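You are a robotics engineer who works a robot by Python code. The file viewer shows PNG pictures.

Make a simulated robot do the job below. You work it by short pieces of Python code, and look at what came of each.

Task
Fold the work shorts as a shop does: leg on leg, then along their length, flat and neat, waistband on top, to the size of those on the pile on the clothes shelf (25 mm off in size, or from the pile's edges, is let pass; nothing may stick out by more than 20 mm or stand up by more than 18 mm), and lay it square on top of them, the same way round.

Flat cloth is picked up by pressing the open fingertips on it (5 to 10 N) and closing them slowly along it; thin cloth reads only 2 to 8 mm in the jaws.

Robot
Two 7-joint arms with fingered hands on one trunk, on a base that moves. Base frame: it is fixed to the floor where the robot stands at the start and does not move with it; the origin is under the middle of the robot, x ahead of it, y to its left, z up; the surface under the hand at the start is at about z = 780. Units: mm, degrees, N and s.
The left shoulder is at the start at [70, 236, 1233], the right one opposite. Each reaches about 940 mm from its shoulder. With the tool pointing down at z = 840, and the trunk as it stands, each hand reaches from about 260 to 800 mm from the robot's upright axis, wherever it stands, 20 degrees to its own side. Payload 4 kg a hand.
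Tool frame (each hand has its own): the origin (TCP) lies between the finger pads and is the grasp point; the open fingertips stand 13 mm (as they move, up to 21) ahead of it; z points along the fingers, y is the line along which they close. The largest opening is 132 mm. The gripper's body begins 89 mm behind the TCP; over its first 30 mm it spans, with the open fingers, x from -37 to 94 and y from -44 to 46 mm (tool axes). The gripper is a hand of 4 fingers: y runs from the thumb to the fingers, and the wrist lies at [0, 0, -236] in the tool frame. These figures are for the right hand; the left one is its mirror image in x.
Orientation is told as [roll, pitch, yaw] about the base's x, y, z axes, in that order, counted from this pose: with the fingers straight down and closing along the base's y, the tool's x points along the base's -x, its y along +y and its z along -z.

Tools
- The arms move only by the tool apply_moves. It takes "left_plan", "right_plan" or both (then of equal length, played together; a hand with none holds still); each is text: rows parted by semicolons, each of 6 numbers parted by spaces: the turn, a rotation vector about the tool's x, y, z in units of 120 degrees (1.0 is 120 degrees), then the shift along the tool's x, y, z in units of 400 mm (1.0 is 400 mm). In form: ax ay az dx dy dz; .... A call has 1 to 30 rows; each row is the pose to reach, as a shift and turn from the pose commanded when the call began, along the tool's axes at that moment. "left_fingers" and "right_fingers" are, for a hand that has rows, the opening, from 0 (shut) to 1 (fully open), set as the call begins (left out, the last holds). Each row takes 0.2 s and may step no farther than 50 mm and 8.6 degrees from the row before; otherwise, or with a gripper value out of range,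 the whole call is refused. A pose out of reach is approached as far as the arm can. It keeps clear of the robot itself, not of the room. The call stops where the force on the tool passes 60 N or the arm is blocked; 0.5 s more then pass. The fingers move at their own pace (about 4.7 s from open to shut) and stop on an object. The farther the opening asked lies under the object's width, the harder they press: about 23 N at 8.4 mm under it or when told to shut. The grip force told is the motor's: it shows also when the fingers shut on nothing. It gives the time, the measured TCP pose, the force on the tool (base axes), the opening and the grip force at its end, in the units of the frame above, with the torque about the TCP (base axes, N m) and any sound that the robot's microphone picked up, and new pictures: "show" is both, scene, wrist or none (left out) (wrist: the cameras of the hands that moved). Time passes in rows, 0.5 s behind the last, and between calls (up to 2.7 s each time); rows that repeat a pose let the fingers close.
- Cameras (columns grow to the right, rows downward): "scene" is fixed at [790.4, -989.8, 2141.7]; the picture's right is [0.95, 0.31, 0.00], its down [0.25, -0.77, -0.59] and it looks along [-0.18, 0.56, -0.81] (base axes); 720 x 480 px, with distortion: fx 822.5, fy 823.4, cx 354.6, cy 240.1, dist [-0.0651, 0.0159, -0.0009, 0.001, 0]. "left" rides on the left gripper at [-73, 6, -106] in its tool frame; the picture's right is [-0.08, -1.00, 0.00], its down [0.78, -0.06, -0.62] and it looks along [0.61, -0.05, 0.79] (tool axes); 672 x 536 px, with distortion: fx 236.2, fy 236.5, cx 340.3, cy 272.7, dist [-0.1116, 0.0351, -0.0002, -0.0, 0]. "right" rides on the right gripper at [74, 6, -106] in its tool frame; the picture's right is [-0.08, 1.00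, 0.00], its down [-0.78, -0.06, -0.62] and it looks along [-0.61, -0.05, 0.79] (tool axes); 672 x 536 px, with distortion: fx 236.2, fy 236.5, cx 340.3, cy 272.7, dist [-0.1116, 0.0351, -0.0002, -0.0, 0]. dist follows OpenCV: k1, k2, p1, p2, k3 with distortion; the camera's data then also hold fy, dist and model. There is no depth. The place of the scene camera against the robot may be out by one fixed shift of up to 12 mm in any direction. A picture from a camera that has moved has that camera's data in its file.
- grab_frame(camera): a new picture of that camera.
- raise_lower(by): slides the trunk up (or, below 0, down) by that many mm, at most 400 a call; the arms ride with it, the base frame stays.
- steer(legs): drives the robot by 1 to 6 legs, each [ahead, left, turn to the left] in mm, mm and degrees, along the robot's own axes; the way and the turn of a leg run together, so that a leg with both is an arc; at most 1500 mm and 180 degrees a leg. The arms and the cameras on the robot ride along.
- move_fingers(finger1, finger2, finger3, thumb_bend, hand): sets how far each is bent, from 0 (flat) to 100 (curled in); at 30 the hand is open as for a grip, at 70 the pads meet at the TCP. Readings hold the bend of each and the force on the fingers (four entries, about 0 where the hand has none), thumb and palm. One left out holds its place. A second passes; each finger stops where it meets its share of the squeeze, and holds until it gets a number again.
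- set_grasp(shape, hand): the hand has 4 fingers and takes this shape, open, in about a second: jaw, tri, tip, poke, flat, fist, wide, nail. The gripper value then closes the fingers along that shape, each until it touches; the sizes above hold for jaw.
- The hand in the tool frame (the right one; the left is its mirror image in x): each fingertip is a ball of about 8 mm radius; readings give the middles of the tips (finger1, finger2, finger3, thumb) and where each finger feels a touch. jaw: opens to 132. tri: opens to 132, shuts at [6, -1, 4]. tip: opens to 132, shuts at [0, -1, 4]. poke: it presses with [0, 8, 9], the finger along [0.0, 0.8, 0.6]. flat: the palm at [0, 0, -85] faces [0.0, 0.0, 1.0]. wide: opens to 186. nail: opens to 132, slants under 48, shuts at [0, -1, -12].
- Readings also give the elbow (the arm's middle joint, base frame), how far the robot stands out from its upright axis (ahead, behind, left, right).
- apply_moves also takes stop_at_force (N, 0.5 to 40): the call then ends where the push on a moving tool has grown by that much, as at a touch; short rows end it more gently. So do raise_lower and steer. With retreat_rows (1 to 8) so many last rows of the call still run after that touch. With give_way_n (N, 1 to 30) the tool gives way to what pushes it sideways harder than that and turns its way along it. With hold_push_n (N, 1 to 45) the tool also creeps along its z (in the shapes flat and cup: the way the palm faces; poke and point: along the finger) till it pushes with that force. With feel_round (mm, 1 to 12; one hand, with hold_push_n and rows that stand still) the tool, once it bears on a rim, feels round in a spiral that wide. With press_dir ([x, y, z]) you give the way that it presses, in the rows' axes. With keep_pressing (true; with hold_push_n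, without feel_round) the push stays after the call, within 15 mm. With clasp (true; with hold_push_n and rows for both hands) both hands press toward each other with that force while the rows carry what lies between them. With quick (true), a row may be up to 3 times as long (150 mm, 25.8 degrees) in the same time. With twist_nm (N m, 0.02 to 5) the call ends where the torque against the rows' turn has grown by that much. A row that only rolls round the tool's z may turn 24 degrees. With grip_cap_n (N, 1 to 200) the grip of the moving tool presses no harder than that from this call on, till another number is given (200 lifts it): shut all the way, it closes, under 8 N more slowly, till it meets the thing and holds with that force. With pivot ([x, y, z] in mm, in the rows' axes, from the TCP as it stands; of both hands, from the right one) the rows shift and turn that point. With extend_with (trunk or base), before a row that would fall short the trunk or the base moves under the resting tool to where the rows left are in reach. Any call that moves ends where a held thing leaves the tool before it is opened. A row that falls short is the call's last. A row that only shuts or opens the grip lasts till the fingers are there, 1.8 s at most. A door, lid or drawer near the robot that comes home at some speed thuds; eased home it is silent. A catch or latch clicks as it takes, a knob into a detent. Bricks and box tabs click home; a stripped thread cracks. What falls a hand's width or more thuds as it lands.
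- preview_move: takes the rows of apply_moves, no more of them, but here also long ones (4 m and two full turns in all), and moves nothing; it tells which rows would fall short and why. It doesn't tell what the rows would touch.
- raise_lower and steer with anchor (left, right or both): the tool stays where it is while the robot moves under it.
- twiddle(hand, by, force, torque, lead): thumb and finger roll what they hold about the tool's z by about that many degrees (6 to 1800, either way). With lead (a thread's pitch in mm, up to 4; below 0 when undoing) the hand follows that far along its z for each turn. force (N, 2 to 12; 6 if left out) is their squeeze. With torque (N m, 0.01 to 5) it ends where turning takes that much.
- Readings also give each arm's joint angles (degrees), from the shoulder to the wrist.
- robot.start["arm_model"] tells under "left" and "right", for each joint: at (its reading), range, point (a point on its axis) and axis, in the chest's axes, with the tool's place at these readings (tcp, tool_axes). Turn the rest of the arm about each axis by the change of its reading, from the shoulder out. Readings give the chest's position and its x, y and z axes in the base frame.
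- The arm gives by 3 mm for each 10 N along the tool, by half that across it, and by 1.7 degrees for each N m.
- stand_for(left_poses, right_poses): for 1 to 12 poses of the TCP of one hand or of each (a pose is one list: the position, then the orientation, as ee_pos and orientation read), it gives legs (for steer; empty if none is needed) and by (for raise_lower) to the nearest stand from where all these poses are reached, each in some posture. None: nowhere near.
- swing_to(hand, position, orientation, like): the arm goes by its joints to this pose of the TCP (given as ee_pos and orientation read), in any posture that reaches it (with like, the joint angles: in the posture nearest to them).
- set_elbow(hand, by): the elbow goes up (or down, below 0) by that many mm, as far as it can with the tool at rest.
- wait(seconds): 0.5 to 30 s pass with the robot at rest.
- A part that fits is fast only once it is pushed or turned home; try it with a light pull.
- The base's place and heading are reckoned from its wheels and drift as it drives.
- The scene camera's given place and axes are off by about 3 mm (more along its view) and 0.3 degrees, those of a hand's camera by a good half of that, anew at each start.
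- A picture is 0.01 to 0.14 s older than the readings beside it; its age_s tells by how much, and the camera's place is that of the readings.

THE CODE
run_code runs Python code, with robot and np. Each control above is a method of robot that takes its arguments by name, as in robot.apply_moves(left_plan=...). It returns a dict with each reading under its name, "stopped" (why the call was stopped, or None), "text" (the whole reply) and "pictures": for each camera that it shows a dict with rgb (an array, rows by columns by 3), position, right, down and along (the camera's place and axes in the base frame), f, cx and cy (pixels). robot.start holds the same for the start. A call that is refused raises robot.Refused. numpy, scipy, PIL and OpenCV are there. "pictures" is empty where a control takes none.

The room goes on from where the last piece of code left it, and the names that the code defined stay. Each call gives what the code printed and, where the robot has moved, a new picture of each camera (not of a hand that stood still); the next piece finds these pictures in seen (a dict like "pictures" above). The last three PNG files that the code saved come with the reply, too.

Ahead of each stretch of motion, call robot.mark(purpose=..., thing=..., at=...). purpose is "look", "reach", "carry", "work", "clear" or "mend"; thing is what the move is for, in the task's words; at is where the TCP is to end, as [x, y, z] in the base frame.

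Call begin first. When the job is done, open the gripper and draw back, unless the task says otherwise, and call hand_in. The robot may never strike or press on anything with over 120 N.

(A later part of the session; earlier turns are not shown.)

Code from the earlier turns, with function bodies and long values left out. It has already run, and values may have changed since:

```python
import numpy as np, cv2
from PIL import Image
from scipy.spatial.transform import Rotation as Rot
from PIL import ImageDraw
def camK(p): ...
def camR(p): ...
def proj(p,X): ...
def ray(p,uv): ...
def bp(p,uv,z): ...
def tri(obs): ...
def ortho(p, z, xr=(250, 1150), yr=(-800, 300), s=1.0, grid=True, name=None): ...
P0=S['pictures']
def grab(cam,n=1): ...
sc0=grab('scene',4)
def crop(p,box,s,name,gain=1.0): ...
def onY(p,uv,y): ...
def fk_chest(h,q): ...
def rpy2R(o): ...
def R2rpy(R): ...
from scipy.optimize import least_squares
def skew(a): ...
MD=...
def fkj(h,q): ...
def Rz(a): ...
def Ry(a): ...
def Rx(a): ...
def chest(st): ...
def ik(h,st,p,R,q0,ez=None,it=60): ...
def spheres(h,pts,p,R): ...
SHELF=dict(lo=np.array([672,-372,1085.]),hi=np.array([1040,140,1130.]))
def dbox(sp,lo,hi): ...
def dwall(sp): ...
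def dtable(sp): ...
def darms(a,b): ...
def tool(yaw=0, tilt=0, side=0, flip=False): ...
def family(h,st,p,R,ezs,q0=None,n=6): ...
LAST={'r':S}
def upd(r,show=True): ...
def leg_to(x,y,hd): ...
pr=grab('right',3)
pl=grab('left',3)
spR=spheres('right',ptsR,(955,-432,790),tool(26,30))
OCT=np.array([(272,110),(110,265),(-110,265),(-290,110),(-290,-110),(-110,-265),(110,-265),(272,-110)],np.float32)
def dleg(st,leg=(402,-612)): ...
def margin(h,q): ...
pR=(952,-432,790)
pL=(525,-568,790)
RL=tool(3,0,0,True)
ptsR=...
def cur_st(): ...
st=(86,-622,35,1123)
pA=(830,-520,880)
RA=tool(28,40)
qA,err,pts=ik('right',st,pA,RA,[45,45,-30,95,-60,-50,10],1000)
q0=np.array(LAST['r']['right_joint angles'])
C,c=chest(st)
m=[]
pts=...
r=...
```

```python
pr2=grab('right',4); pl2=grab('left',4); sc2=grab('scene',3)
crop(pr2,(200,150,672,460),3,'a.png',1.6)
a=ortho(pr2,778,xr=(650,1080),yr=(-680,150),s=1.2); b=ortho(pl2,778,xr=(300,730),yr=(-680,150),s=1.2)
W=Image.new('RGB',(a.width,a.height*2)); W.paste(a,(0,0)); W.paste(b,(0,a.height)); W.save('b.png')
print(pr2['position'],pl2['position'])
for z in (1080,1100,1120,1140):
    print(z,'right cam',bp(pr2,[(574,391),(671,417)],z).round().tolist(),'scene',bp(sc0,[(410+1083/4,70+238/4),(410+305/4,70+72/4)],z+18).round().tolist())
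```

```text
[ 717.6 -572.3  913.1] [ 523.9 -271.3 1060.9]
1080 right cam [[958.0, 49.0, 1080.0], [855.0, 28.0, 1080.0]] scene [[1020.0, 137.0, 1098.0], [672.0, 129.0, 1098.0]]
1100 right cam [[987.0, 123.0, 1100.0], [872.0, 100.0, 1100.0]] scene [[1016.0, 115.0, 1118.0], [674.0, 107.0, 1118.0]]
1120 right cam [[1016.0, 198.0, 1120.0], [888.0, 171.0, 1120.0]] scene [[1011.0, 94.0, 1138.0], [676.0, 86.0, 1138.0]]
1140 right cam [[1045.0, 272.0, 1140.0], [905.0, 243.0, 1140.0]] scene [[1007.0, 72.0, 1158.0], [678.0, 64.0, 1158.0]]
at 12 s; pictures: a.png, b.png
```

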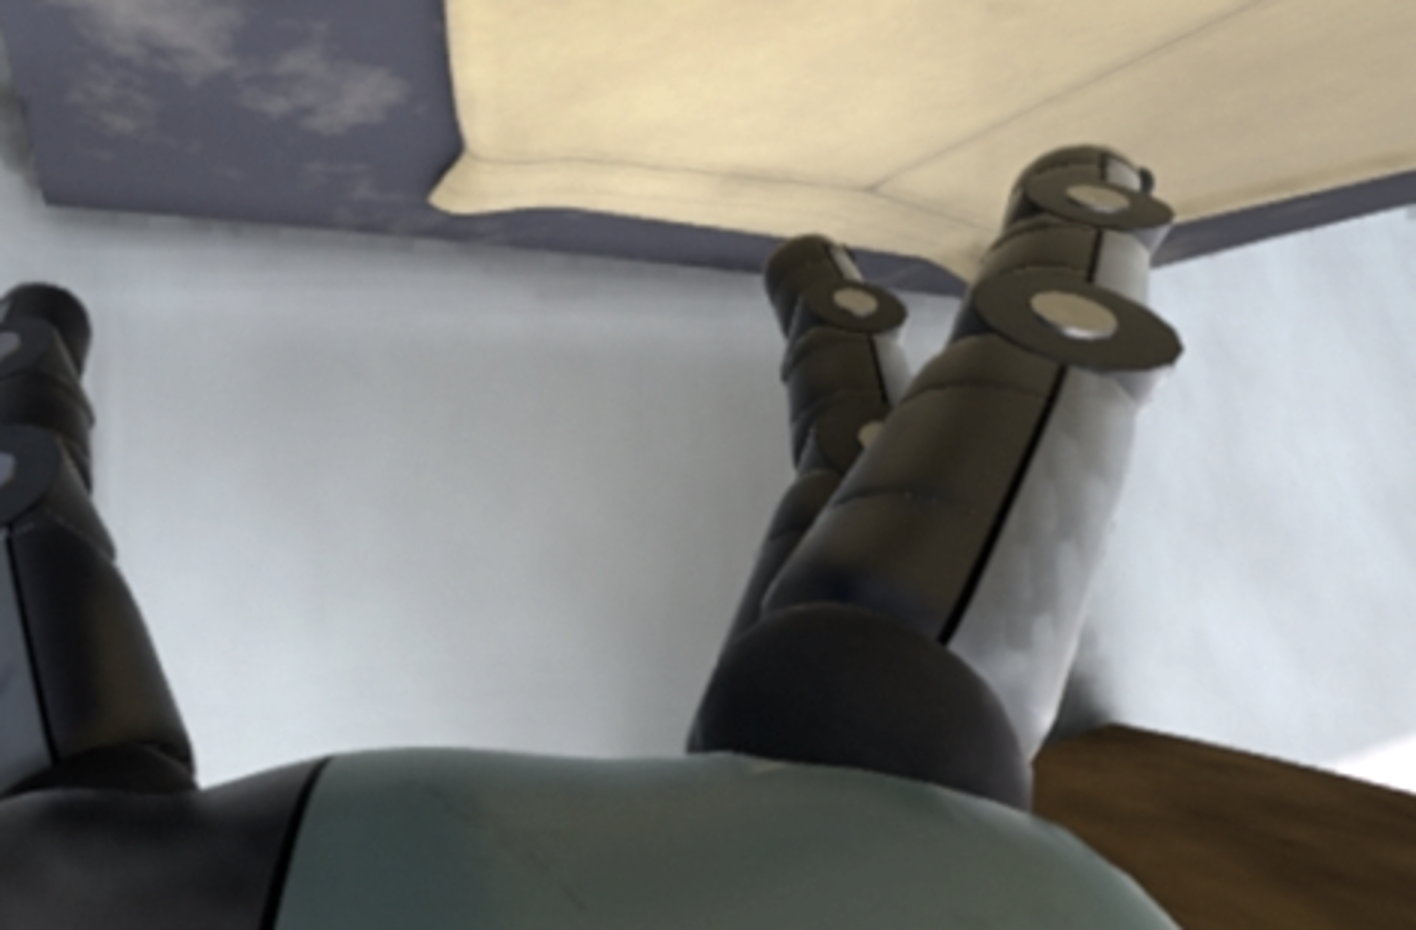

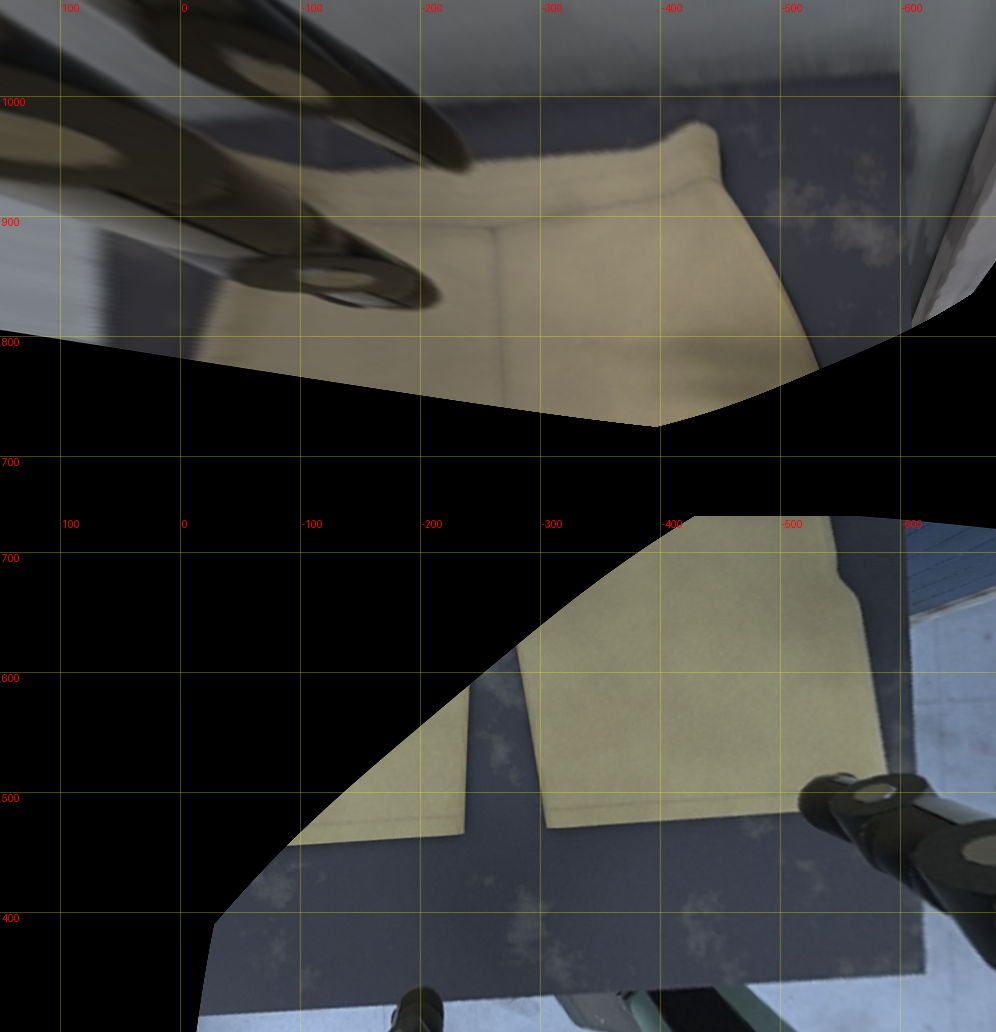

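```python
def px(u,v,s=1,o=(0,0)): return ((u+0.5)/s-0.5+o[0],(v+0.5)/s-0.5+o[1])
VIEWS=[]
def addv(cam,p,stn,d,s=1,o=(0,0)): VIEWS.append((cam,p,stn,{k:px(*v,s,o) for k,v in d.items()}))
addv('scene',sc0,0,dict(A=(623,350),H1=(726,418),H2=(646,645),H3=(623,707),K=(829,725),F=(1077,783),SBLt=(1361,259)),2)
addv('right',P0['right'],0,dict(B=(299,258),C=(562,768),H4=(421,455),H3=(778,407),H2=(869,399),H1=(1249,366),K=(812,585),F=(804,716),Wc=(654,738)),2)
addv('left',P0['left'],0,dict(A=(590,473),B=(1272,509),H1=(663,331),H2=(1006,352),H3=(1079,358)),2)
addv('right',pr,1,dict(B=(722,67),C=(145,1096),H4=(545,513),H3=(959,666),H2=(1057,695),K=(742,903),Wc=(346,1072)),3,(300,0))
addv('left',pl,1,dict(B=(423,261),H4=(462,196),H3=(305,113),H2=(260,90)))
addv('right',pr2,2,dict(C=(46,203),Wc=(466,150),F=(873,190),SBLu=(1113,726)),3,(200,150))
addv('left',pl2,2,dict(B=(422,330),H3=(335,163),H2=(282,124)))
PT0=dict(A=(335,88),B=(352,-635),C=(1028,-625),H1=(470,30),H2=(481,-254),H3=(484,-322),H4=(497,-610),K=(671,-282),F=(902,-272),Wc=(938,-475),SBL=(1016,115))
names=list(PT0)
def adjust(p,cam,prm,off):
    q=dict(p); R=camR(p); dR=Rot.from_rotvec(np.radians(prm[3:6])).as_matrix()
    pos=p['position']+R.T@prm[:3]; R=dR@R
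    if off is not None and cam!='scene':
        Z=Rz(off[2]); c=np.array([400,-400,0.]); pos=Z@(pos-c)+c+np.array([off[0],off[1],0]); R=R@Z.T
    q['position']=pos; q['right'],q['down'],q['along']=R; return q
def unpack(x):
    P={n:x[2*i:2*i+2] for i,n in enumerate(names)}; k=2*len(names)
    zt,zc,zs=x[k:k+3]; k+=3
    cams={c:x[k+6*i:k+6*i+6] for i,c in enumerate(('scene','right','left'))}; k+=18
    offs={0:None,1:x[k:k+3],2:x[k+3:k+6]}
    def X(n):
        if n=='SBLt': return np.r_[P['SBL'],zs]
        if n=='SBLu': return np.r_[P['SBL'],zs-18]
        return np.r_[P[n],zt if n in 'ABC' else zc]
    return X,cams,offs,(zt,zc,zs)
def resid(x):
    X,cams,offs,z=unpack(x); r=[]
    for cam,p,s,d in VIEWS:
        q=adjust(p,cam,cams[cam],offs[s])
        for n,uv in d.items(): r+=list((proj(q,X(n))[0]-uv)/0.8)
    r+=list(cams['scene']/[7,7,8,.3,.3,.3])+list(cams['right']/[3,3,3,.35,.35,.35])+list(cams['left']/[3,3,3,.35,.35,.35])+[(z[1]-z[0]-4)/2]
    return np.array(r)
x0=np.r_[np.ravel([PT0[n] for n in names]),775,778,1116,np.zeros(24)]
sol=least_squares(resid,x0); X,CAMS,OFFS,Z=unpack(sol.x)
print('rms',np.sqrt(np.mean(sol.fun**2)),'z',Z); print(CAMS,OFFS)
for n in names[:-1]+['SBLt']: print(n,X(n))
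```

```text
rms 0.6201379178617175 z (np.float64(769.5277079539795), np.float64(775.3187421792957), np.float64(1124.2997464005248))
{'scene': array([-1. ,  1.5, -3.1, -0. , -0.2, -0.3]), 'right': array([ 2.1, -0. ,  2.9, -0.2, -0.4, -0.3]), 'left': array([ 1.1, -1.6,  0.1, -0.2, -0. , -0.1])} {0: None, 1: array([  5. , -10.6,  -1. ]), 2: array([ 10.2, -13.3,  -1.4])}
A [336.   97.3 769.5]
B [ 352.9 -638.9  769.5]
C [1036.6 -622.9  769.5]
H1 [474.2  35.1 775.3]
H2 [ 484.1 -252.5  775.3]
H3 [ 486.5 -321.2  775.3]
H4 [ 497.9 -607.2  775.3]
K [ 673.  -280.6  775.3]
F [ 906.4 -268.8  775.3]
Wc [ 939.3 -469.9  775.3]
SBLt [1019.2  107.1 1124.3]
at 12 s; pictures: none, as the robot has not moved
```

```python
from scipy.spatial.transform import Slerp, RotationSpline
from scipy.interpolate import CubicSpline, PchipInterpolator
SHELF=dict(lo=np.array([672,-385,1098.]),hi=np.array([1040,125,1128.]))
def dtable(sp): return dbox(sp,np.array([335,-640,740]),np.array([1030,95,772]))
OFF=np.array(OFFS[2]); CC=np.array([400,-400,0.])
def o2w(p): return Rz(OFF[2])@(np.array(p,float)-CC)+CC+[OFF[0],OFF[1],0]
def w2o(p): return Rz(-OFF[2])@(np.array(p,float)-CC-[OFF[0],OFF[1],0])+CC
def wcam(p,cam): return adjust(p,cam,CAMS[cam],OFF)
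def pose(h,r=None):
    r=r or LAST['r']; return o2w(r[h+'_ee_pos']),Rz(OFF[2])@rpy2R(r[h+'_orientation'])
def wst():
    s=cur_st(); p=o2w([s[0],s[1],0]); return (p[0],p[1],s[2]+OFF[2],s[3])
def path(h,wps,n,start=None,ease=True,ts=None):
    p0,R0_=start or pose(h); P=np.array([p0]+[w[0] for w in wps],float); Rs=Rot.from_matrix([R0_]+[w[1] for w in wps])
    if ts is None:
        d=np.linalg.norm(np.diff(P,axis=0),axis=1)+np.degrees((Rs[:-1].inv()*Rs[1:]).magnitude())*2+1e-3
        T=np.r_[0,np.cumsum(d)]/d.sum()
    else: T=np.r_[0,ts]
    s=np.arange(1,n+1)/n
    if ease: s=0.5*s+0.5*(3*s**2-2*s**3)
    s=np.clip(s,0,1); T[-1]=1
    PP=PchipInterpolator(T,P)(s) if len(P)>2 else P[0]+np.outer(s,P[1]-P[0])
    RR=Slerp(T,Rs)(s).as_matrix()
    return list(zip(PP,RR))
def rows(h,pl,start=None):
    p0,R0_=start or pose(h); out=[]
    for p,R in pl:
        v=np.r_[np.degrees(Rot.from_matrix(R0_.T@R).as_rotvec())/120,R0_.T@(np.array(p)-p0)/400]
        out.append(' '.join('%.5f'%a for a in v))
    return '; '.join(out)
def simul(h,pl,st=None,q=None,ez=None):
    st=st or wst(); q=np.array(LAST['r'][h+'_joint angles']) if q is None else q; out=[]
    for p,R in pl:
        q,err,pts=ik(h,st,p,R,q,ez); sp=spheres(h,pts,p,R)
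        out.append(dict(q=q,err=err,sp=sp,elbow=pts[3],shelf=dbox(sp,**SHELF),wall=dwall(sp),table=dtable(sp)))
    print(h,'err %.0f shelf %.0f wall %.0f table %.0f'%(max(o['err'] for o in out),*[min(o[k] for o in out) for k in ('shelf','wall','table')]),'end q',q.round(),'elbow',pts[3].round())
    return out
def status(r=None):
    r=r or LAST['r']; print('t',r['time_s'],'stopped:',r['stopped'],'stance',np.array(wst()))
    for h in ('left','right'):
        p,R=pose(h,r); C,c=chest(wst()); pts=fkj(h,r[h+'_joint angles'])[2]@C.T+c; sp=spheres(h,pts,p,R)
        print(' ',h,p,'rpy',R2rpy(R),'F',r[h+'_ft_force'],'open',r[h+'_opening'],'grip',r[h+'_grip_force'],'elbow',o2w(r[h+'_elbow']).round(),'shelf %.0f'%dbox(sp,**SHELF),'q',np.round(r[h+'_joint angles']))
        print('      tips',r[h+'_fingertips'],'ff',r[h+'_finger forces'])
def go(L=None,R=None,lf=None,rf=None,quiet=False,**kw):
    a={}
    if L is not None: a['left_plan']=rows('left',L)
    if R is not None: a['right_plan']=rows('right',R)
    if lf is not None: a['left_fingers']=lf
    if rf is not None: a['right_fingers']=rf
    r=robot.apply_moves(**a,**kw); LAST['r']=r
    if not quiet: status(r)
    extra=[l for l in r['text'].split('\n') if not l.startswith(('left_','right_','time_s','trunk','robot x','stands','chest'))]
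    if extra: print('   >>',extra)
    return r
AX=2.2; O=np.array([486,-286.5,0]); ZT=770
def uv(u,v,z=0): return O+Rz(AX)@np.array([u,v,0])+[0,0,z]
def touv(p): return Rz(-AX)@(np.array(p)-O)
def pinch_pose(c_uv,R,zc,tipz=11.5):  # TCP so that the middle between the tip balls is at (u,v,zc)
    return uv(*c_uv,zc)-R@np.array([0,-1,tipz])
D=65
yR,yL=26,-30
RR=tool(yR+AX,30); RL=tool(yL+AX,20)
cR=np.array([468,-196])+D/2*np.array([-np.sin(np.radians(yR)),np.cos(np.radians(yR))])
cL=np.array([14,-311])+D/2*np.array([-np.sin(np.radians(yL)),np.cos(np.radians(yL))])
pR=pinch_pose(cR,RR,ZT+4+8+25); pL=pinch_pose(cL,RL,ZT+4+8+25)
print(pR,pL)
LAST['r']=robot.set_grasp(shape='tip',hand='left')
PL=path('left',[(pL,RL)],13); PR=path('right',[(pR,RR)],13)
a=simul('left',PL); b=simul('right',PR); print('arms',min(darms(x['sp'],y['sp']) for x,y in zip(a,b)))
print(robot.preview_move(left_plan=rows('left',PL),right_plan=rows('right',PR))['text'])
```

```text
[ 940.3 -437.6  817. ] [ 524.1 -565.3  817.8]
left err 0 shelf 113 wall 447 table 64 end q [ 114.  -11. -113.  105.  -46.   -0. -125.] elbow [ 321. -293. 1250.]
right err 0 shelf 83 wall 75 table 59 end q [ 73.  29. -53.  47. -65. -37.   3.] elbow [ 616. -728. 1049.]
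arms 115.05242661541163
every row is in reach
left fingertips at the last pose, as now bent (base frame): [[577.0, -469.0, 836.0], [551.0, -484.0, 815.0], [538.0, -450.0, 820.0], [483.0, -618.0, 817.0]]
right fingertips at the last pose, as now bent (base frame): [[857.0, -335.0, 816.0], [896.0, -346.0, 813.0], [892.0, -315.0, 839.0], [970.0, -477.0, 814.0]]
at 13 s; pictures: scene
```

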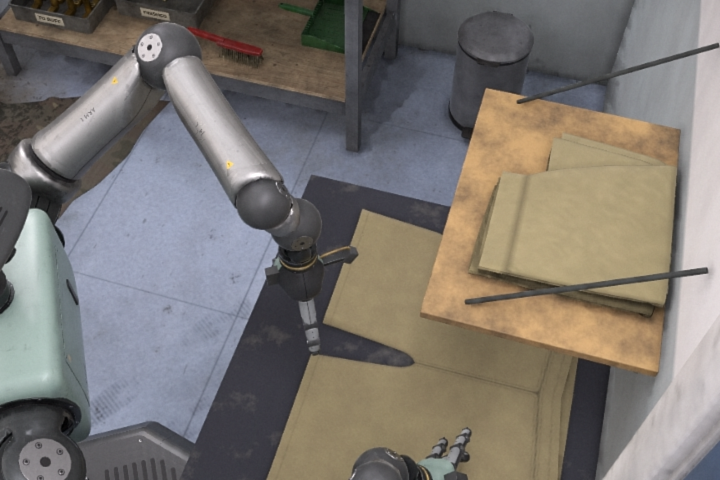

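```python
PL=path('left',[(pL,RL)],15); PR=path('right',[(pR,RR)],15)
robot.mark(purpose='reach',thing='work shorts',at=[float(v) for v in w2o(pR)])
r=go(PL,PR,lf=48/132,rf=48/132)
```

```text
t 16.9 stopped: None stance [  88.8 -627.6   34.6 1122.8]
  left [ 523.8 -565.5  818.7] rpy [  0.  -20.2 -27.8] F [-0.1, 0.2, 0.1] open 48.3 grip 0.0 elbow [ 323. -289. 1250.] shelf 224 q [ 114.  -10. -112.  107.  -47.   -2. -124.]
      tips [[-22.8, 101.5, -12.3], [0.4, 32.4, 5.8], [23.0, 102.3, -12.7], [0.4, -34.3, 2.8]] ff [0.0, 0.0, 0.1, 0.0, 0.1, 0.1]
  right [ 940.6 -438.2  817.1] rpy [ -0.3 -30.   28.2] F [0.7, -0.3, -0.1] open 47.5 grip 0.1 elbow [ 623. -736. 1059.] shelf 76 q [ 75.  31. -60.  50. -66. -33.   9.]
      tips [[23.3, 103.3, -13.5], [0.1, 30.8, 4.9], [-22.9, 102.5, -13.3], [-0.1, -34.6, 4.5]] ff [0.0, 0.0, 0.0, 0.0, 0.0, 0.1]
   >> ["left joints allow a turn about the tool's z of: [50.0, -310.0]", "right joints allow a turn about the tool's z of: [250.0, -230.0]"]
at 17 s; pictures: scene, right, left
```

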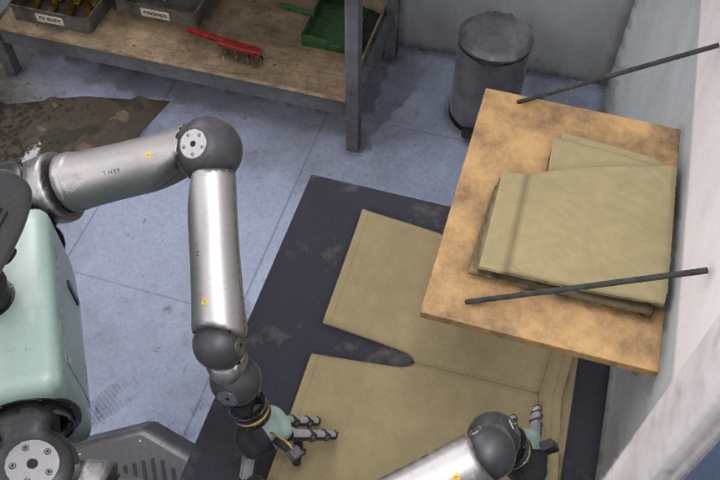

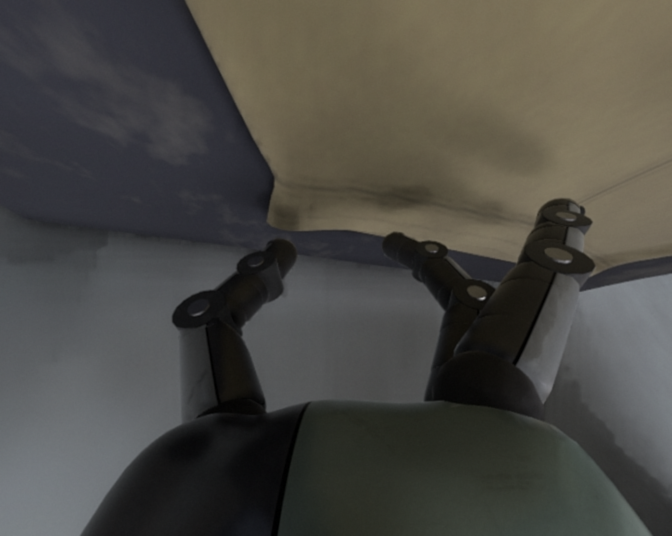

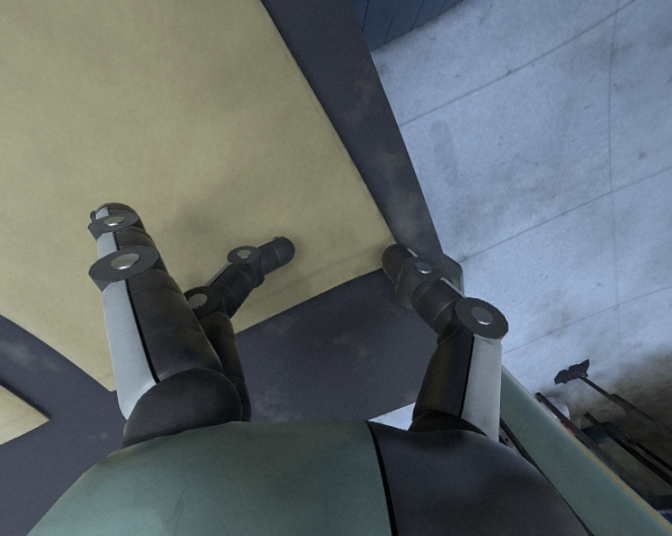

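```python
def tips(h,r=None):
    r=r or LAST['r']; p,R=pose(h,r); return p+np.array(r[h+'_fingertips'])@R.T
def overlay(cam,pts,box=None,s=2,gain=1.3,p=None,lines=()):
    p=wcam(p or seen[cam],cam); box=box or (0,0,p['rgb'].shape[1],p['rgb'].shape[0])
    I=crop(p,box,s,'/tmp/t.png',gain); Dr=ImageDraw.Draw(I)
    f=lambda X:(proj(p,X)+0.5-box[:2])*s-0.5
    if len(pts):
        for u,v in f(pts): Dr.ellipse([u-3,v-3,u+3,v+3],outline=(255,0,0))
    for ln in lines:
        ln=np.array(ln,float); dd=np.concatenate([np.linspace(ln[i],ln[i+1],15) for i in range(len(ln)-1)])
        q=f(dd)
        for i in range(len(q)-1):
            if q[i].min()>-900 and q[i+1].min()>-900: Dr.line([tuple(q[i]),tuple(q[i+1])],fill=(0,255,255))
    return I
def side(ims,name):
    W=Image.new('RGB',(sum(i.width for i in ims),max(i.height for i in ims))); x=0
    for i in ims: W.paste(i,(x,0)); x+=i.width
    W.save(name)
ims=[]
for h in ('right','left'):
    T=tips(h)[[1,3]]; G=T.copy(); G[:,2]=776; print(h,T,[touv(t) for t in T])
    ims.append(overlay(h,np.r_[T,G],(200,140,470,340),3,1.5))
side(ims,'a.png')
a=ortho(wcam(seen['left'],'left'),775,xr=(440,660),yr=(-660,-440),s=3); b=ortho(wcam(seen['right'],'right'),777,xr=(820,1040),yr=(-540,-320),s=3)
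side([a,b],'b.png')
```

```text
right [[ 928.1 -409.9  812.7]
 [ 958.9 -467.6  813.4]] [array([ 437.1, -140.3,  812.7]), array([ 465.6, -199.1,  813.4])]
left [[ 540.3 -537.6  813.1]
 [ 508.3 -596.1  815.9]] [array([  44.6, -253. ,  813.1]), array([  10.4, -310.3,  815.9])]
at 17 s; pictures: t.png, a.png, b.png
```

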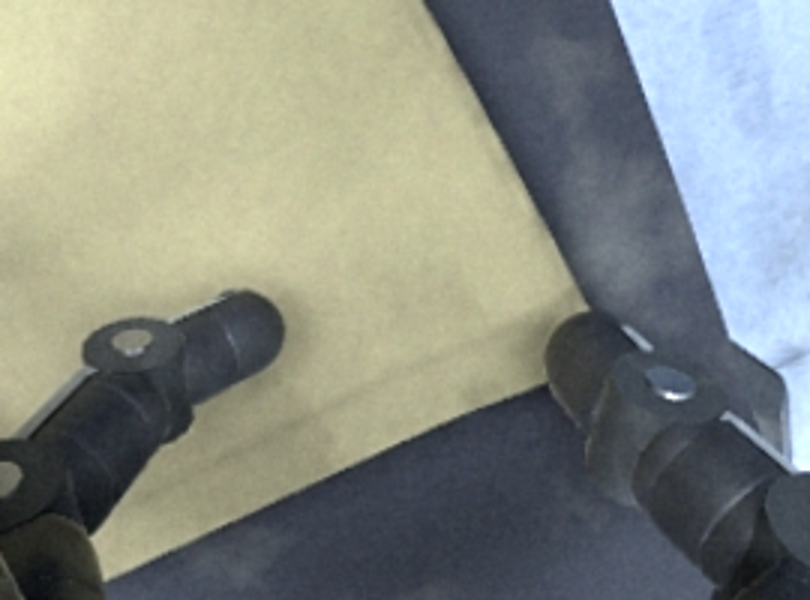

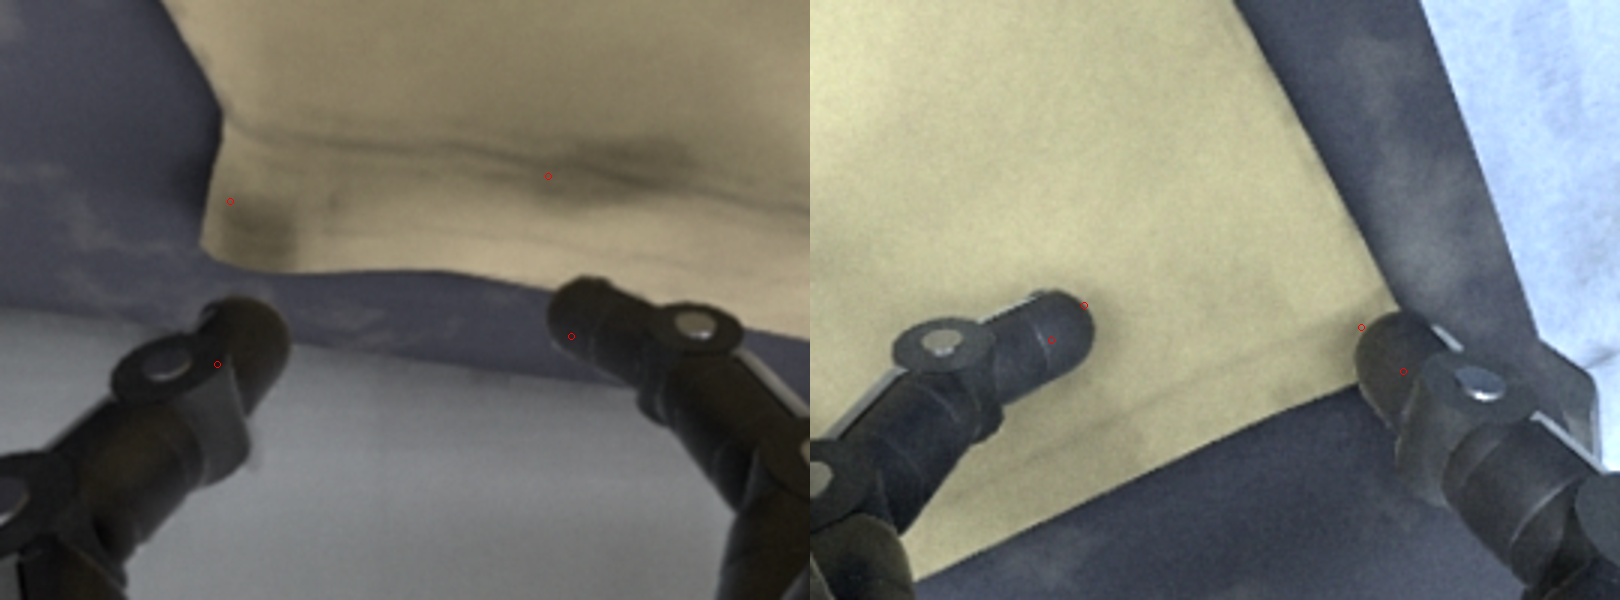

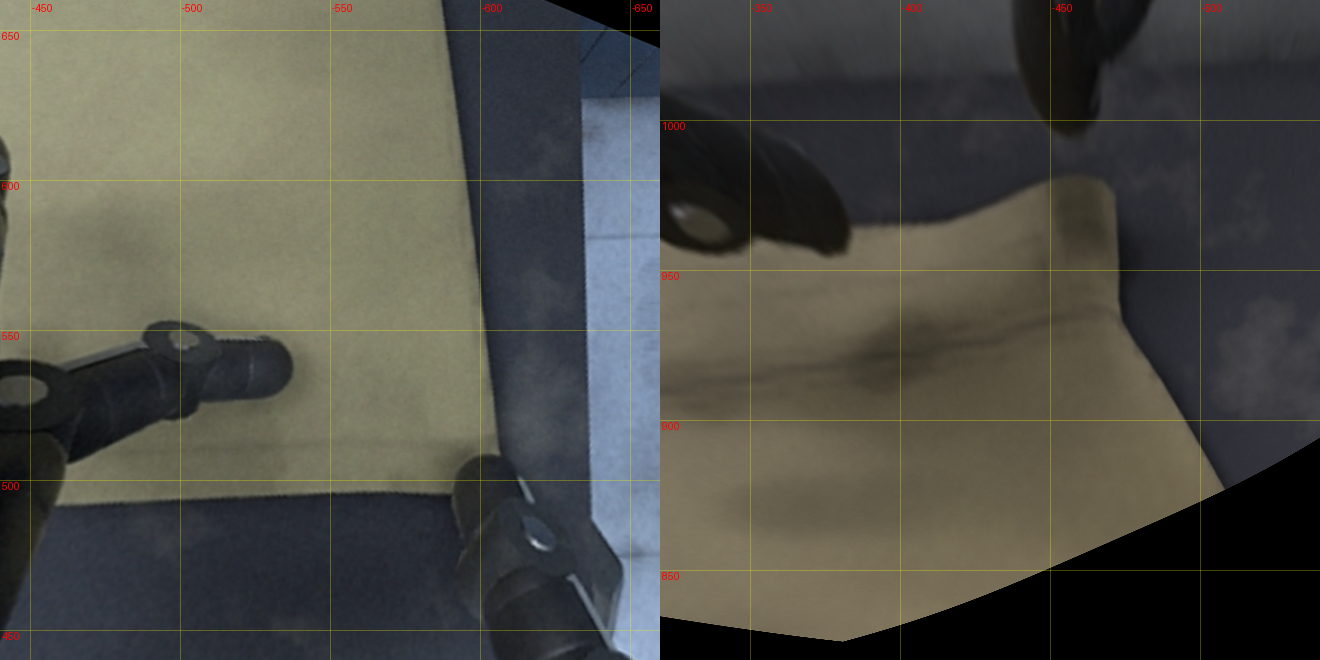

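```python
def crop(p,box,s,name=None,gain=1.0):
    im=p['rgb'] if isinstance(p,dict) else p
    im=np.clip(im.astype(float)*gain,0,255).astype(np.uint8)
    I=Image.fromarray(im).crop(box); I=I.resize((int(I.width*s),int(I.height*s)),Image.BICUBIC)
    if name and not name.startswith('/tmp'): I.save(name)
    return I
pl_,Rl_=pose('left'); pr_,Rr_=pose('right')
RL2=Rl_@Rx(-1.5); print((RL2@np.array([[0,32.4,5.8],[0,-34.3,2.8]]).T)[2],(Rl_@np.array([[0,32.4,5.8],[0,-34.3,2.8]]).T)[2])
if abs(np.diff((RL2@np.array([[0,32.4,5.8],[0,-34.3,2.8]]).T)[2]))>2.8: RL2=Rl_@Rx(1.5)
PL=path('left',[(pl_+[2,1,-17],RL2)],3); PR=path('right',[(pr_+[-1,2,-16],Rr_)],3)
PL+=[PL[-1]]*6; PR+=[PR[-1]]*6
PD=[float(np.sin(np.radians(25))),0,float(np.cos(np.radians(25)))]
robot.mark(purpose='reach',thing='work shorts',at=[float(v) for v in w2o(pr_+[0,0,-30])])
r=go(PL,PR,hold_push_n=7,press_dir=PD)
print(tips('left'),tips('right'))
```

```text
[-4.6 -3.5] [-5.4 -2.6]
t 18.9 stopped: None stance [  88.7 -627.6   34.6 1122.9]
  left [ 524.5 -564.4  794.6] rpy [  0.9 -20.1 -27.6] F [-0.3, 0.3, 7.5] open 47.7 grip 0.1 elbow [ 331. -295. 1235.] shelf 227 q [ 112.  -11. -114.  106.  -46.   -4. -125.]
      tips [[-22.8, 101.5, -12.3], [0.4, 32.4, 5.8], [23.0, 102.3, -12.7], [0.6, -33.0, 4.1]] ff [0.0, 0.0, 0.2, 0.0, 4.4, 0.1]
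  right [ 940.2 -435.3  792.2] rpy [ -0.5 -30.3  28.2] F [-0.7, -1.6, 8.1] open 48.5 grip 0.0 elbow [ 619. -734. 1047.] shelf 91 q [ 73.  30. -61.  49. -62. -32.   7.]
      tips [[23.3, 103.3, -13.5], [0.1, 31.6, 5.6], [-22.9, 102.5, -13.3], [-0.1, -34.6, 4.5]] ff [0.0, 0.0, 0.0, 0.0, 0.1, 0.0]
   >> ["left joints allow a turn about the tool's z of: [50.0, -310.0]", "right joints allow a turn about the tool's z of: [250.0, -230.0]"]
[[ 586.1 -482.3  815.5]
 [ 540.8 -536.3  789.5]
 [ 548.3 -461.7  800.1]
 [ 510.2 -594.1  790.1]] [[ 868.  -356.8  791.3]
 [ 927.8 -406.2  787.1]
 [ 903.6 -338.5  814.5]
 [ 958.5 -464.8  788.6]]
at 19 s; pictures: scene, right, left
```

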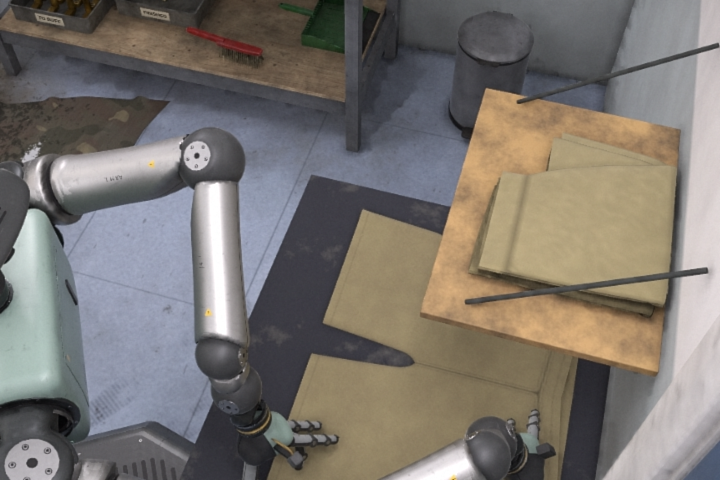

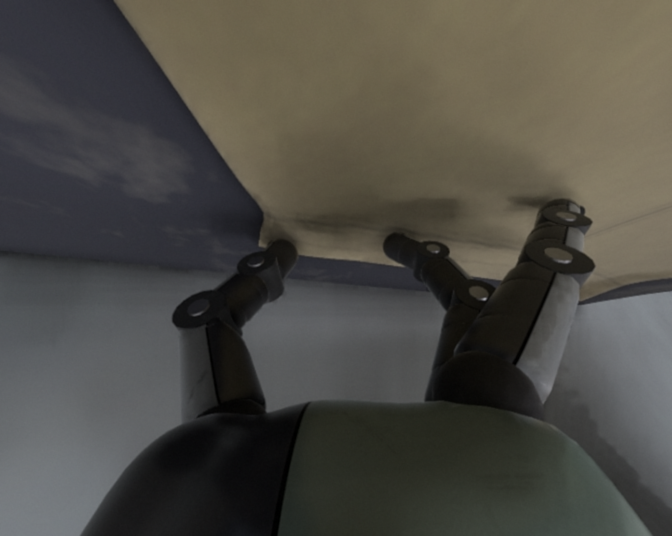

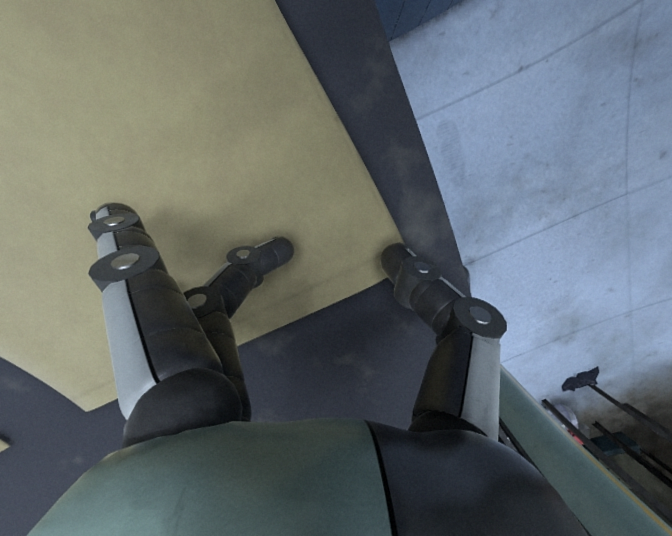

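```python
print(r['text'])
a=grab('right',3); b=grab('left',3)
side([crop(a,(220,170,470,320),3.2,gain=1.7),crop(b,(220,190,470,340),3.2,gain=1.3)],'a.png')
```

```text
time_s: 18.9
left_ee_pos: [517.9, -548.4, 794.6]
left_orientation: [0.9, -20.1, -26.2]
left_ft_force: [-0.3, 0.3, 7.5]
left_mean force: [-0.56, 0.18, 7.53]
left_moment: [-0.18, 0.07, -0.02]
left_opening: 47.7
left_grip_force: 0.1
left_shape: tip
left_bend: [1.0, 55.0, 1.0, 56.0]
left_finger forces: [0.0, 0.0, 0.2, 0.0, 4.4, 0.1]
left_fingertips: [[-22.8, 101.5, -12.3], [0.4, 32.4, 5.8], [23.0, 102.3, -12.7], [0.6, -33.0, 4.1]]
left_touch: [-, -, -, [6.2, -37.2, 14.1]]
left_joint angles: [111.7, -11.4, -114.4, 105.8, -46.1, -4.1, -124.7]
left_elbow: [318.2, -284.0, 1235.0]
right_ee_pos: [930.4, -409.4, 792.2]
right_orientation: [-0.5, -30.3, 29.6]
right_ft_force: [-0.7, -1.6, 8.1]
right_mean force: [0.01, -1.12, 5.94]
right_moment: [-0.1, 0.03, 0.01]
right_opening: 48.5
right_grip_force: 0.0
right_shape: tip
right_bend: [1.0, 56.0, 1.0, 55.0]
right_finger forces: [0.0, 0.0, 0.0, 0.0, 0.1, 0.0]
right_fingertips: [[23.3, 103.3, -13.5], [0.1, 31.6, 5.6], [-22.9, 102.5, -13.3], [-0.1, -34.6, 4.5]]
right_joint angles: [73.2, 29.9, -61.4, 49.0, -62.1, -32.5, 6.7]
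right_elbow: [616.9, -715.2, 1047.0]
left joints allow a turn about the tool's z of: [50.0, -310.0]
right joints allow a turn about the tool's z of: [250.0, -230.0]
trunk travel left (down, up): [-603.0, 337.0]
robot x, y, heading: [83.7, -622.0, 36.0]
stands out: [850.0, 290.0, 300.0, 460.0]
chest position: [89.5, -622.0, 1122.9]
chest axes: [[0.8107, 0.5854, -0.0023], [-0.5854, 0.8107, 0.0009], [0.0024, 0.0006, 1.0]]
at 19 s; pictures: a.png
```

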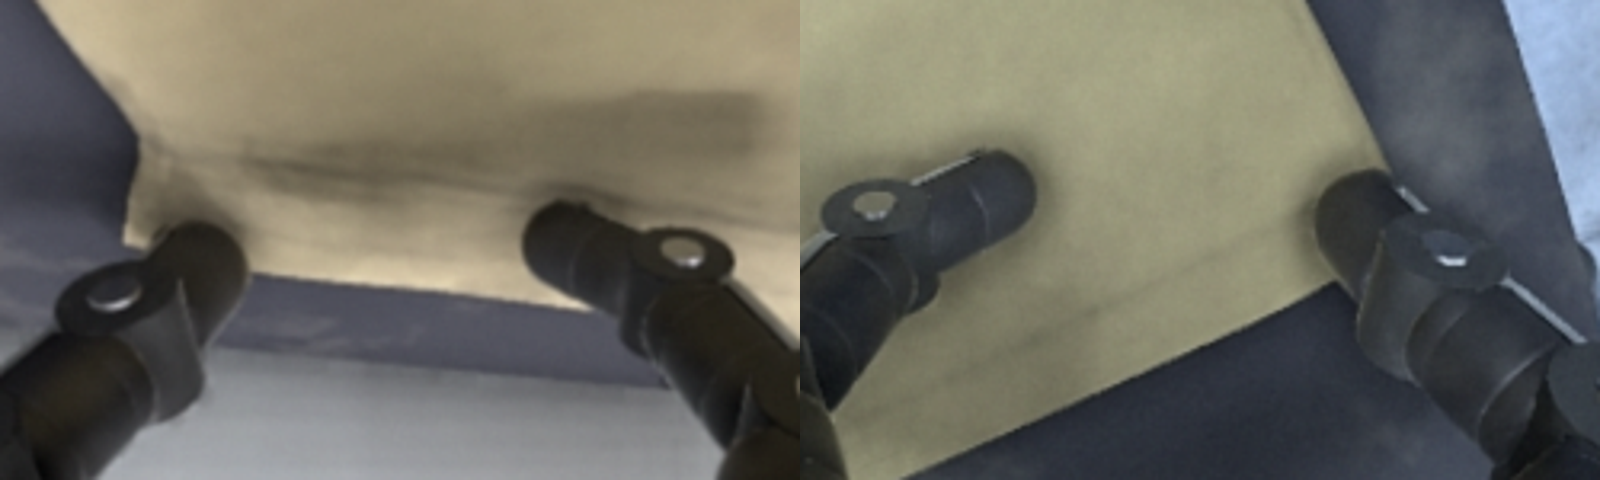

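```python
def close_rows(h,shift,n=8,hold=3,dR=None):
    p,R=pose(h); y=R[:,1].copy(); y[2]=0; y/=np.linalg.norm(y); R2=R if dR is None else R@dR
    return [(p+y*shift*min(1,(i+1)/n),R2) for i in range(n+hold)]
PL=close_rows('left',18,dR=Rx(2.5)); PR=close_rows('right',18)
robot.mark(purpose='work',thing='work shorts',at=[float(v) for v in w2o(PR[-1][0])])
r=go(PL,PR,lf=0,rf=0,hold_push_n=7,press_dir=PD)
a=grab('right',2); b=grab('left',2)
side([crop(a,(220,170,470,320),3.2,gain=1.7),crop(b,(220,190,470,340),3.2,gain=1.3)],'a.png')
```

```text
t 21.6 stopped: None stance [  88.8 -627.6   34.6 1122.7]
  left [ 533.4 -549.1  795.2] rpy [ -1.1 -20.2 -27.8] F [-2.1, 0.1, 9.4] open 0.0 grip 16.0 elbow [ 325. -276. 1232.] shelf 206 q [ 111.   -8. -115.  105.  -44.   -2. -129.]
      tips [[-22.8, 101.5, -12.3], [0.4, 12.9, 6.2], [23.0, 102.3, -12.7], [0.0, -5.9, 3.4]] ff [0.1, 0.0, 0.0, 0.0, 0.0, 0.0]
  right [ 932.7 -420.7  790.9] rpy [ -0.5 -30.2  28.2] F [2.1, -2.0, 3.2] open 21.4 grip 22.8 elbow [ 618. -723. 1046.] shelf 79 q [ 73.  28. -62.  49. -62. -34.   8.]
      tips [[22.7, 99.8, -9.7], [0.1, -5.5, -3.2], [-23.2, 98.7, -8.9], [0.0, -27.3, 2.3]] ff [0.0, 0.0, 0.0, 0.0, 0.1, 0.0]
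   >> ["left joints allow a turn about the tool's z of: [50.0, -320.0]", "right joints allow a turn about the tool's z of: [260.0, -230.0]"]
at 22 s; pictures: scene, right, left, a.png
```

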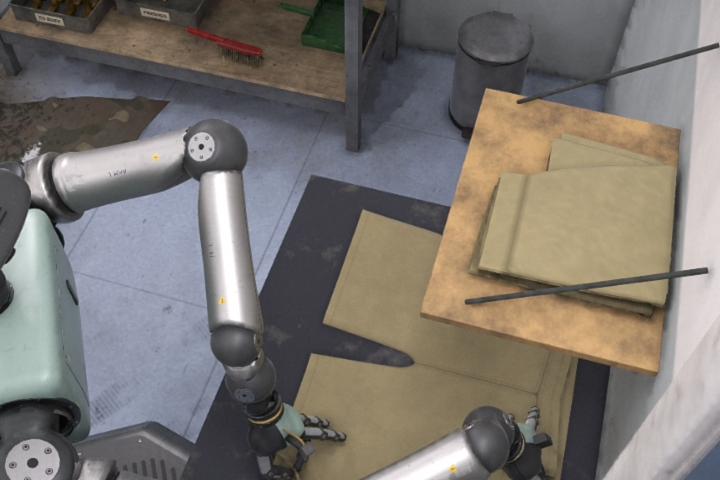

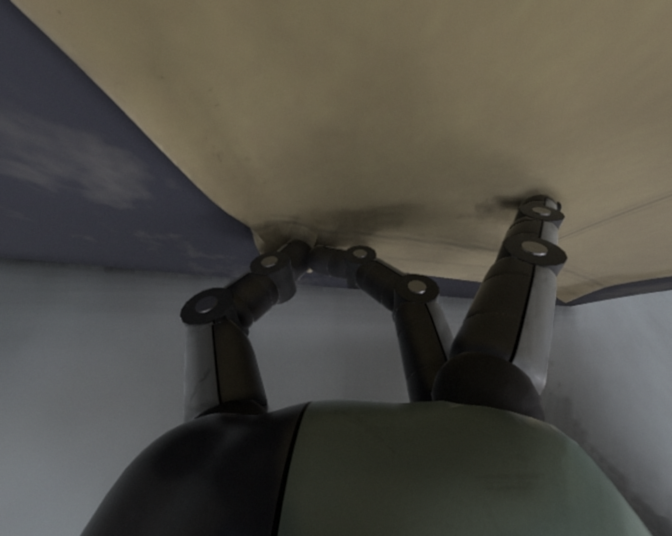

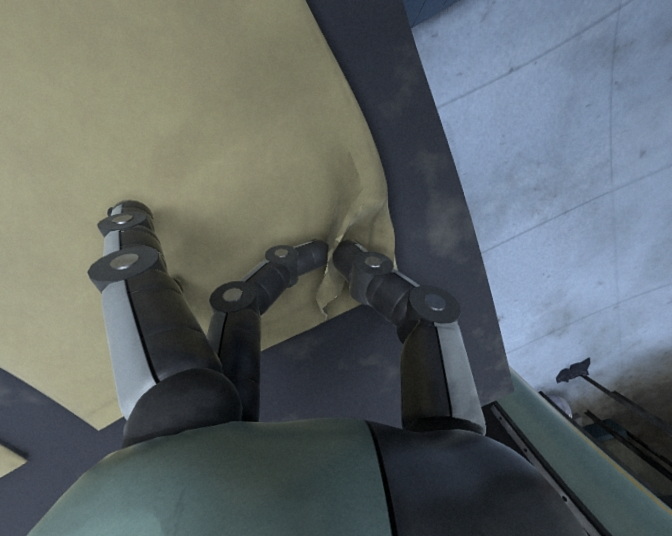

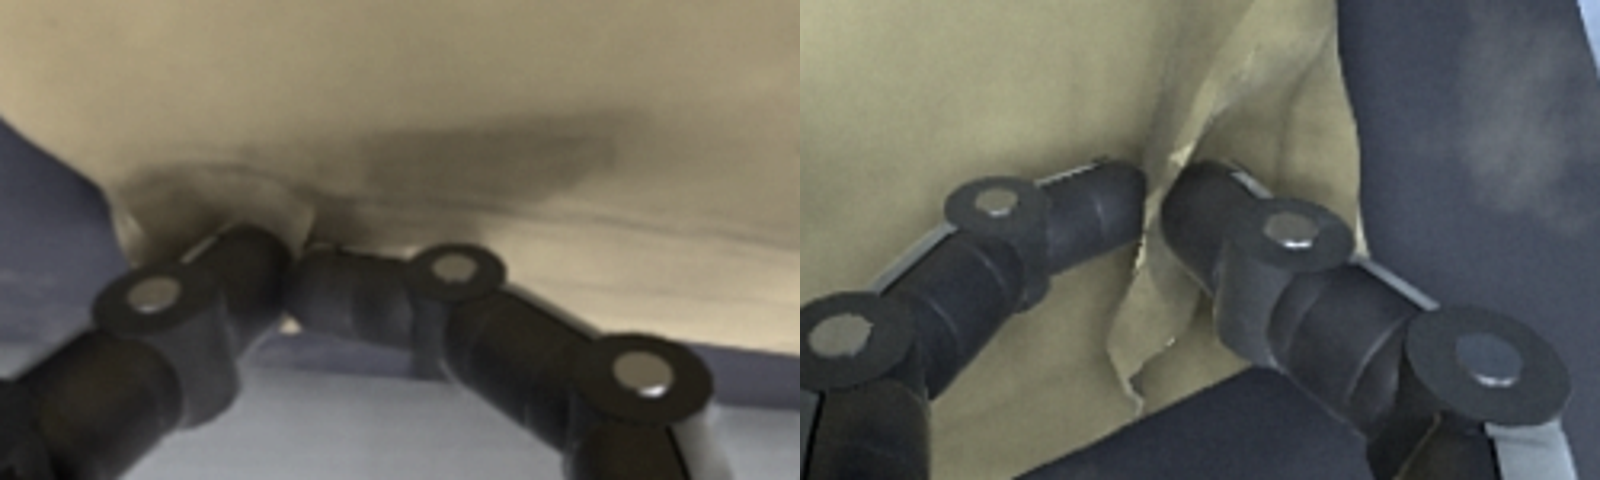

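```python
pl_,Rl_=pose('left'); pr_,Rr_=pose('right'); print(touv(pl_),touv(pr_))
V=Rz(AX)@np.array([0,1,0]); U=Rz(AX)@np.array([1,0,0]); ZZ=np.array([0,0,1.])
PL=path('left',[(pl_+ZZ*55+V*8,Rl_)],6); PR=path('right',[(pr_+ZZ*40+V*8,tool(yR+AX,36))],6)
robot.mark(purpose='work',thing='work shorts',at=[float(v) for v in w2o(PR[-1][0])])
r=go(PL,PR)
```

```text
[  37.3 -264.3  795.2] [ 441.2 -151.2  790.9]
t 24.2 stopped: None stance [  88.8 -627.6   34.6 1122.6]
  left [ 532.2 -540.   847.8] rpy [ -1.2 -20.  -27.8] F [0.5, 0.1, -0.5] open 0.0 grip 22.7 elbow [ 307. -264. 1265.] shelf 195 q [ 116.   -5. -111.  108.  -47.    3. -128.]
      tips [[-23.2, 78.2, 4.2], [-0.4, 11.3, 5.4], [23.0, 87.5, -0.7], [-0.6, -5.8, 2.9]] ff [0.0, 0.0, 0.0, 0.0, 0.0, 0.0]
  right [ 931.7 -411.7  828.6] rpy [  0.4 -36.   28.1] F [0.6, -0.5, -0.4] open 6.1 grip 22.7 elbow [ 621. -749. 1046.] shelf 66 q [ 73.  32. -60.  60. -61. -37.  12.]
      tips [[22.3, 78.3, 4.3], [-0.1, -9.2, 0.1], [-22.9, 78.0, 4.0], [-0.2, -20.0, 2.3]] ff [0.0, 0.0, 0.0, 0.1, 0.1, 0.0]
   >> ["left joints allow a turn about the tool's z of: [50.0, -310.0]", "right joints allow a turn about the tool's z of: [270.0, -230.0]"]
at 24 s; pictures: scene, right, left
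```

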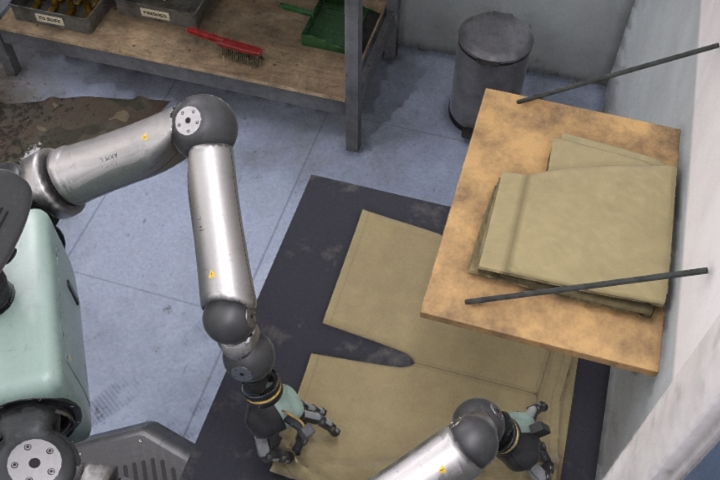

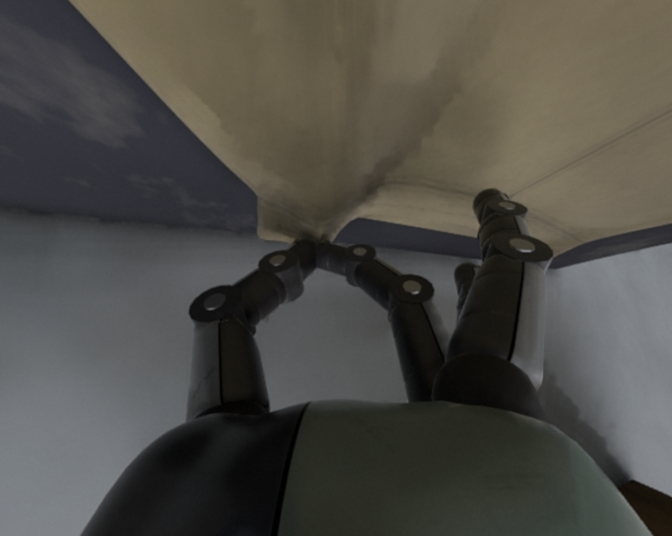

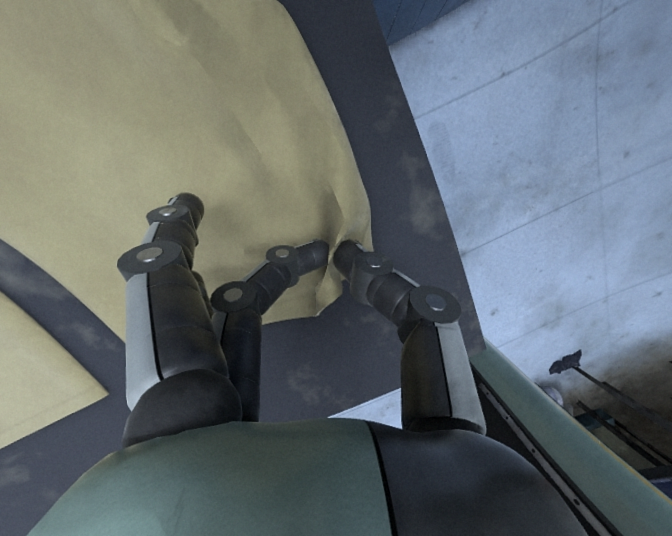

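```python
PINR=np.array([0,-14,3.]); PINL=np.array([0,3,4.])
def pp(h,u,v,z,R): return (uv(u,v,z)-R@(PINR if h=='right' else PINL),R)
wA_R=pp('right',446,-135,850,tool(18+AX,52)); wA_L=pp('left',34,-165,960,tool(-10+AX,20))
PL=path('left',[pp('left',36,-225,915,tool(-22+AX,20)),wA_L],9); PR=path('right',[wA_R],9)
a=simul('left',PL); b=simul('right',PR); print('arms',min(darms(x['sp'],y['sp']) for x,y in zip(a,b)))
st0=np.array(wst()); DV=240
for ez in (None,1000,970,940):
    q,err,pts=ik('right',st0,*wA_R,b[-1]['q'],ez); sp=spheres('right',pts,*wA_R)
    print('ez',ez,q.round(),err,pts[3],'steer clearance',[round(dbox(sp+np.r_[V*d,0],**SHELF)) for d in (0,60,120,180,240)])
    st1=st0+np.r_[V[:2]*DV,0,0]
    PC=path('right',[pp('right',448,145,830,tool(10+AX,48)),pp('right',450,170,805,tool(5+AX,42))],10,start=(wA_R[0]+V*DV,wA_R[1]))
    simul('right',PC,st1,q)
PC=path('left',[pp('left',32,200,910,tool(15+AX,20)),pp('left',30,280,800,tool(28+AX,20))],10,start=(wA_L[0]+V*DV,wA_L[1])); _=simul('left',PC,st1,a[-1]['q'])
```

```text
left err 0 shelf 110 wall 442 table 107 end q [ 127.    6. -105.  110.  -58.   13. -113.] elbow [ 239. -227. 1329.]
right err 0 shelf 71 wall 89 table 64 end q [ 68.  36. -66.  74. -42. -51.  16.] elbow [ 615. -769. 1025.]
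arms 108.27745379741054
ez None [ 68.  36. -66.  74. -42. -51.  16.] 5.632439846126982e-10 [ 614.5 -769.  1025.3] steer clearance [73, 40, 9, 7, 7]
Traceback (most recent call last):
  File "code23", line 13, in <module>
    simul('right',PC,st1,q)
    ~~~~~^^^^^^^^^^^^^^^^^^
  File "code16", line 33, in simul
    st=st or wst(); q=np.array(LAST['r'][h+'_joint angles']) if q is None else q; out=[]
       ^^^^^^^^^^^
ValueError: The truth value of an array with more than one element is ambiguous. Use a.any() or a.all()
at 24 s; pictures: none, as the robot has not moved
```

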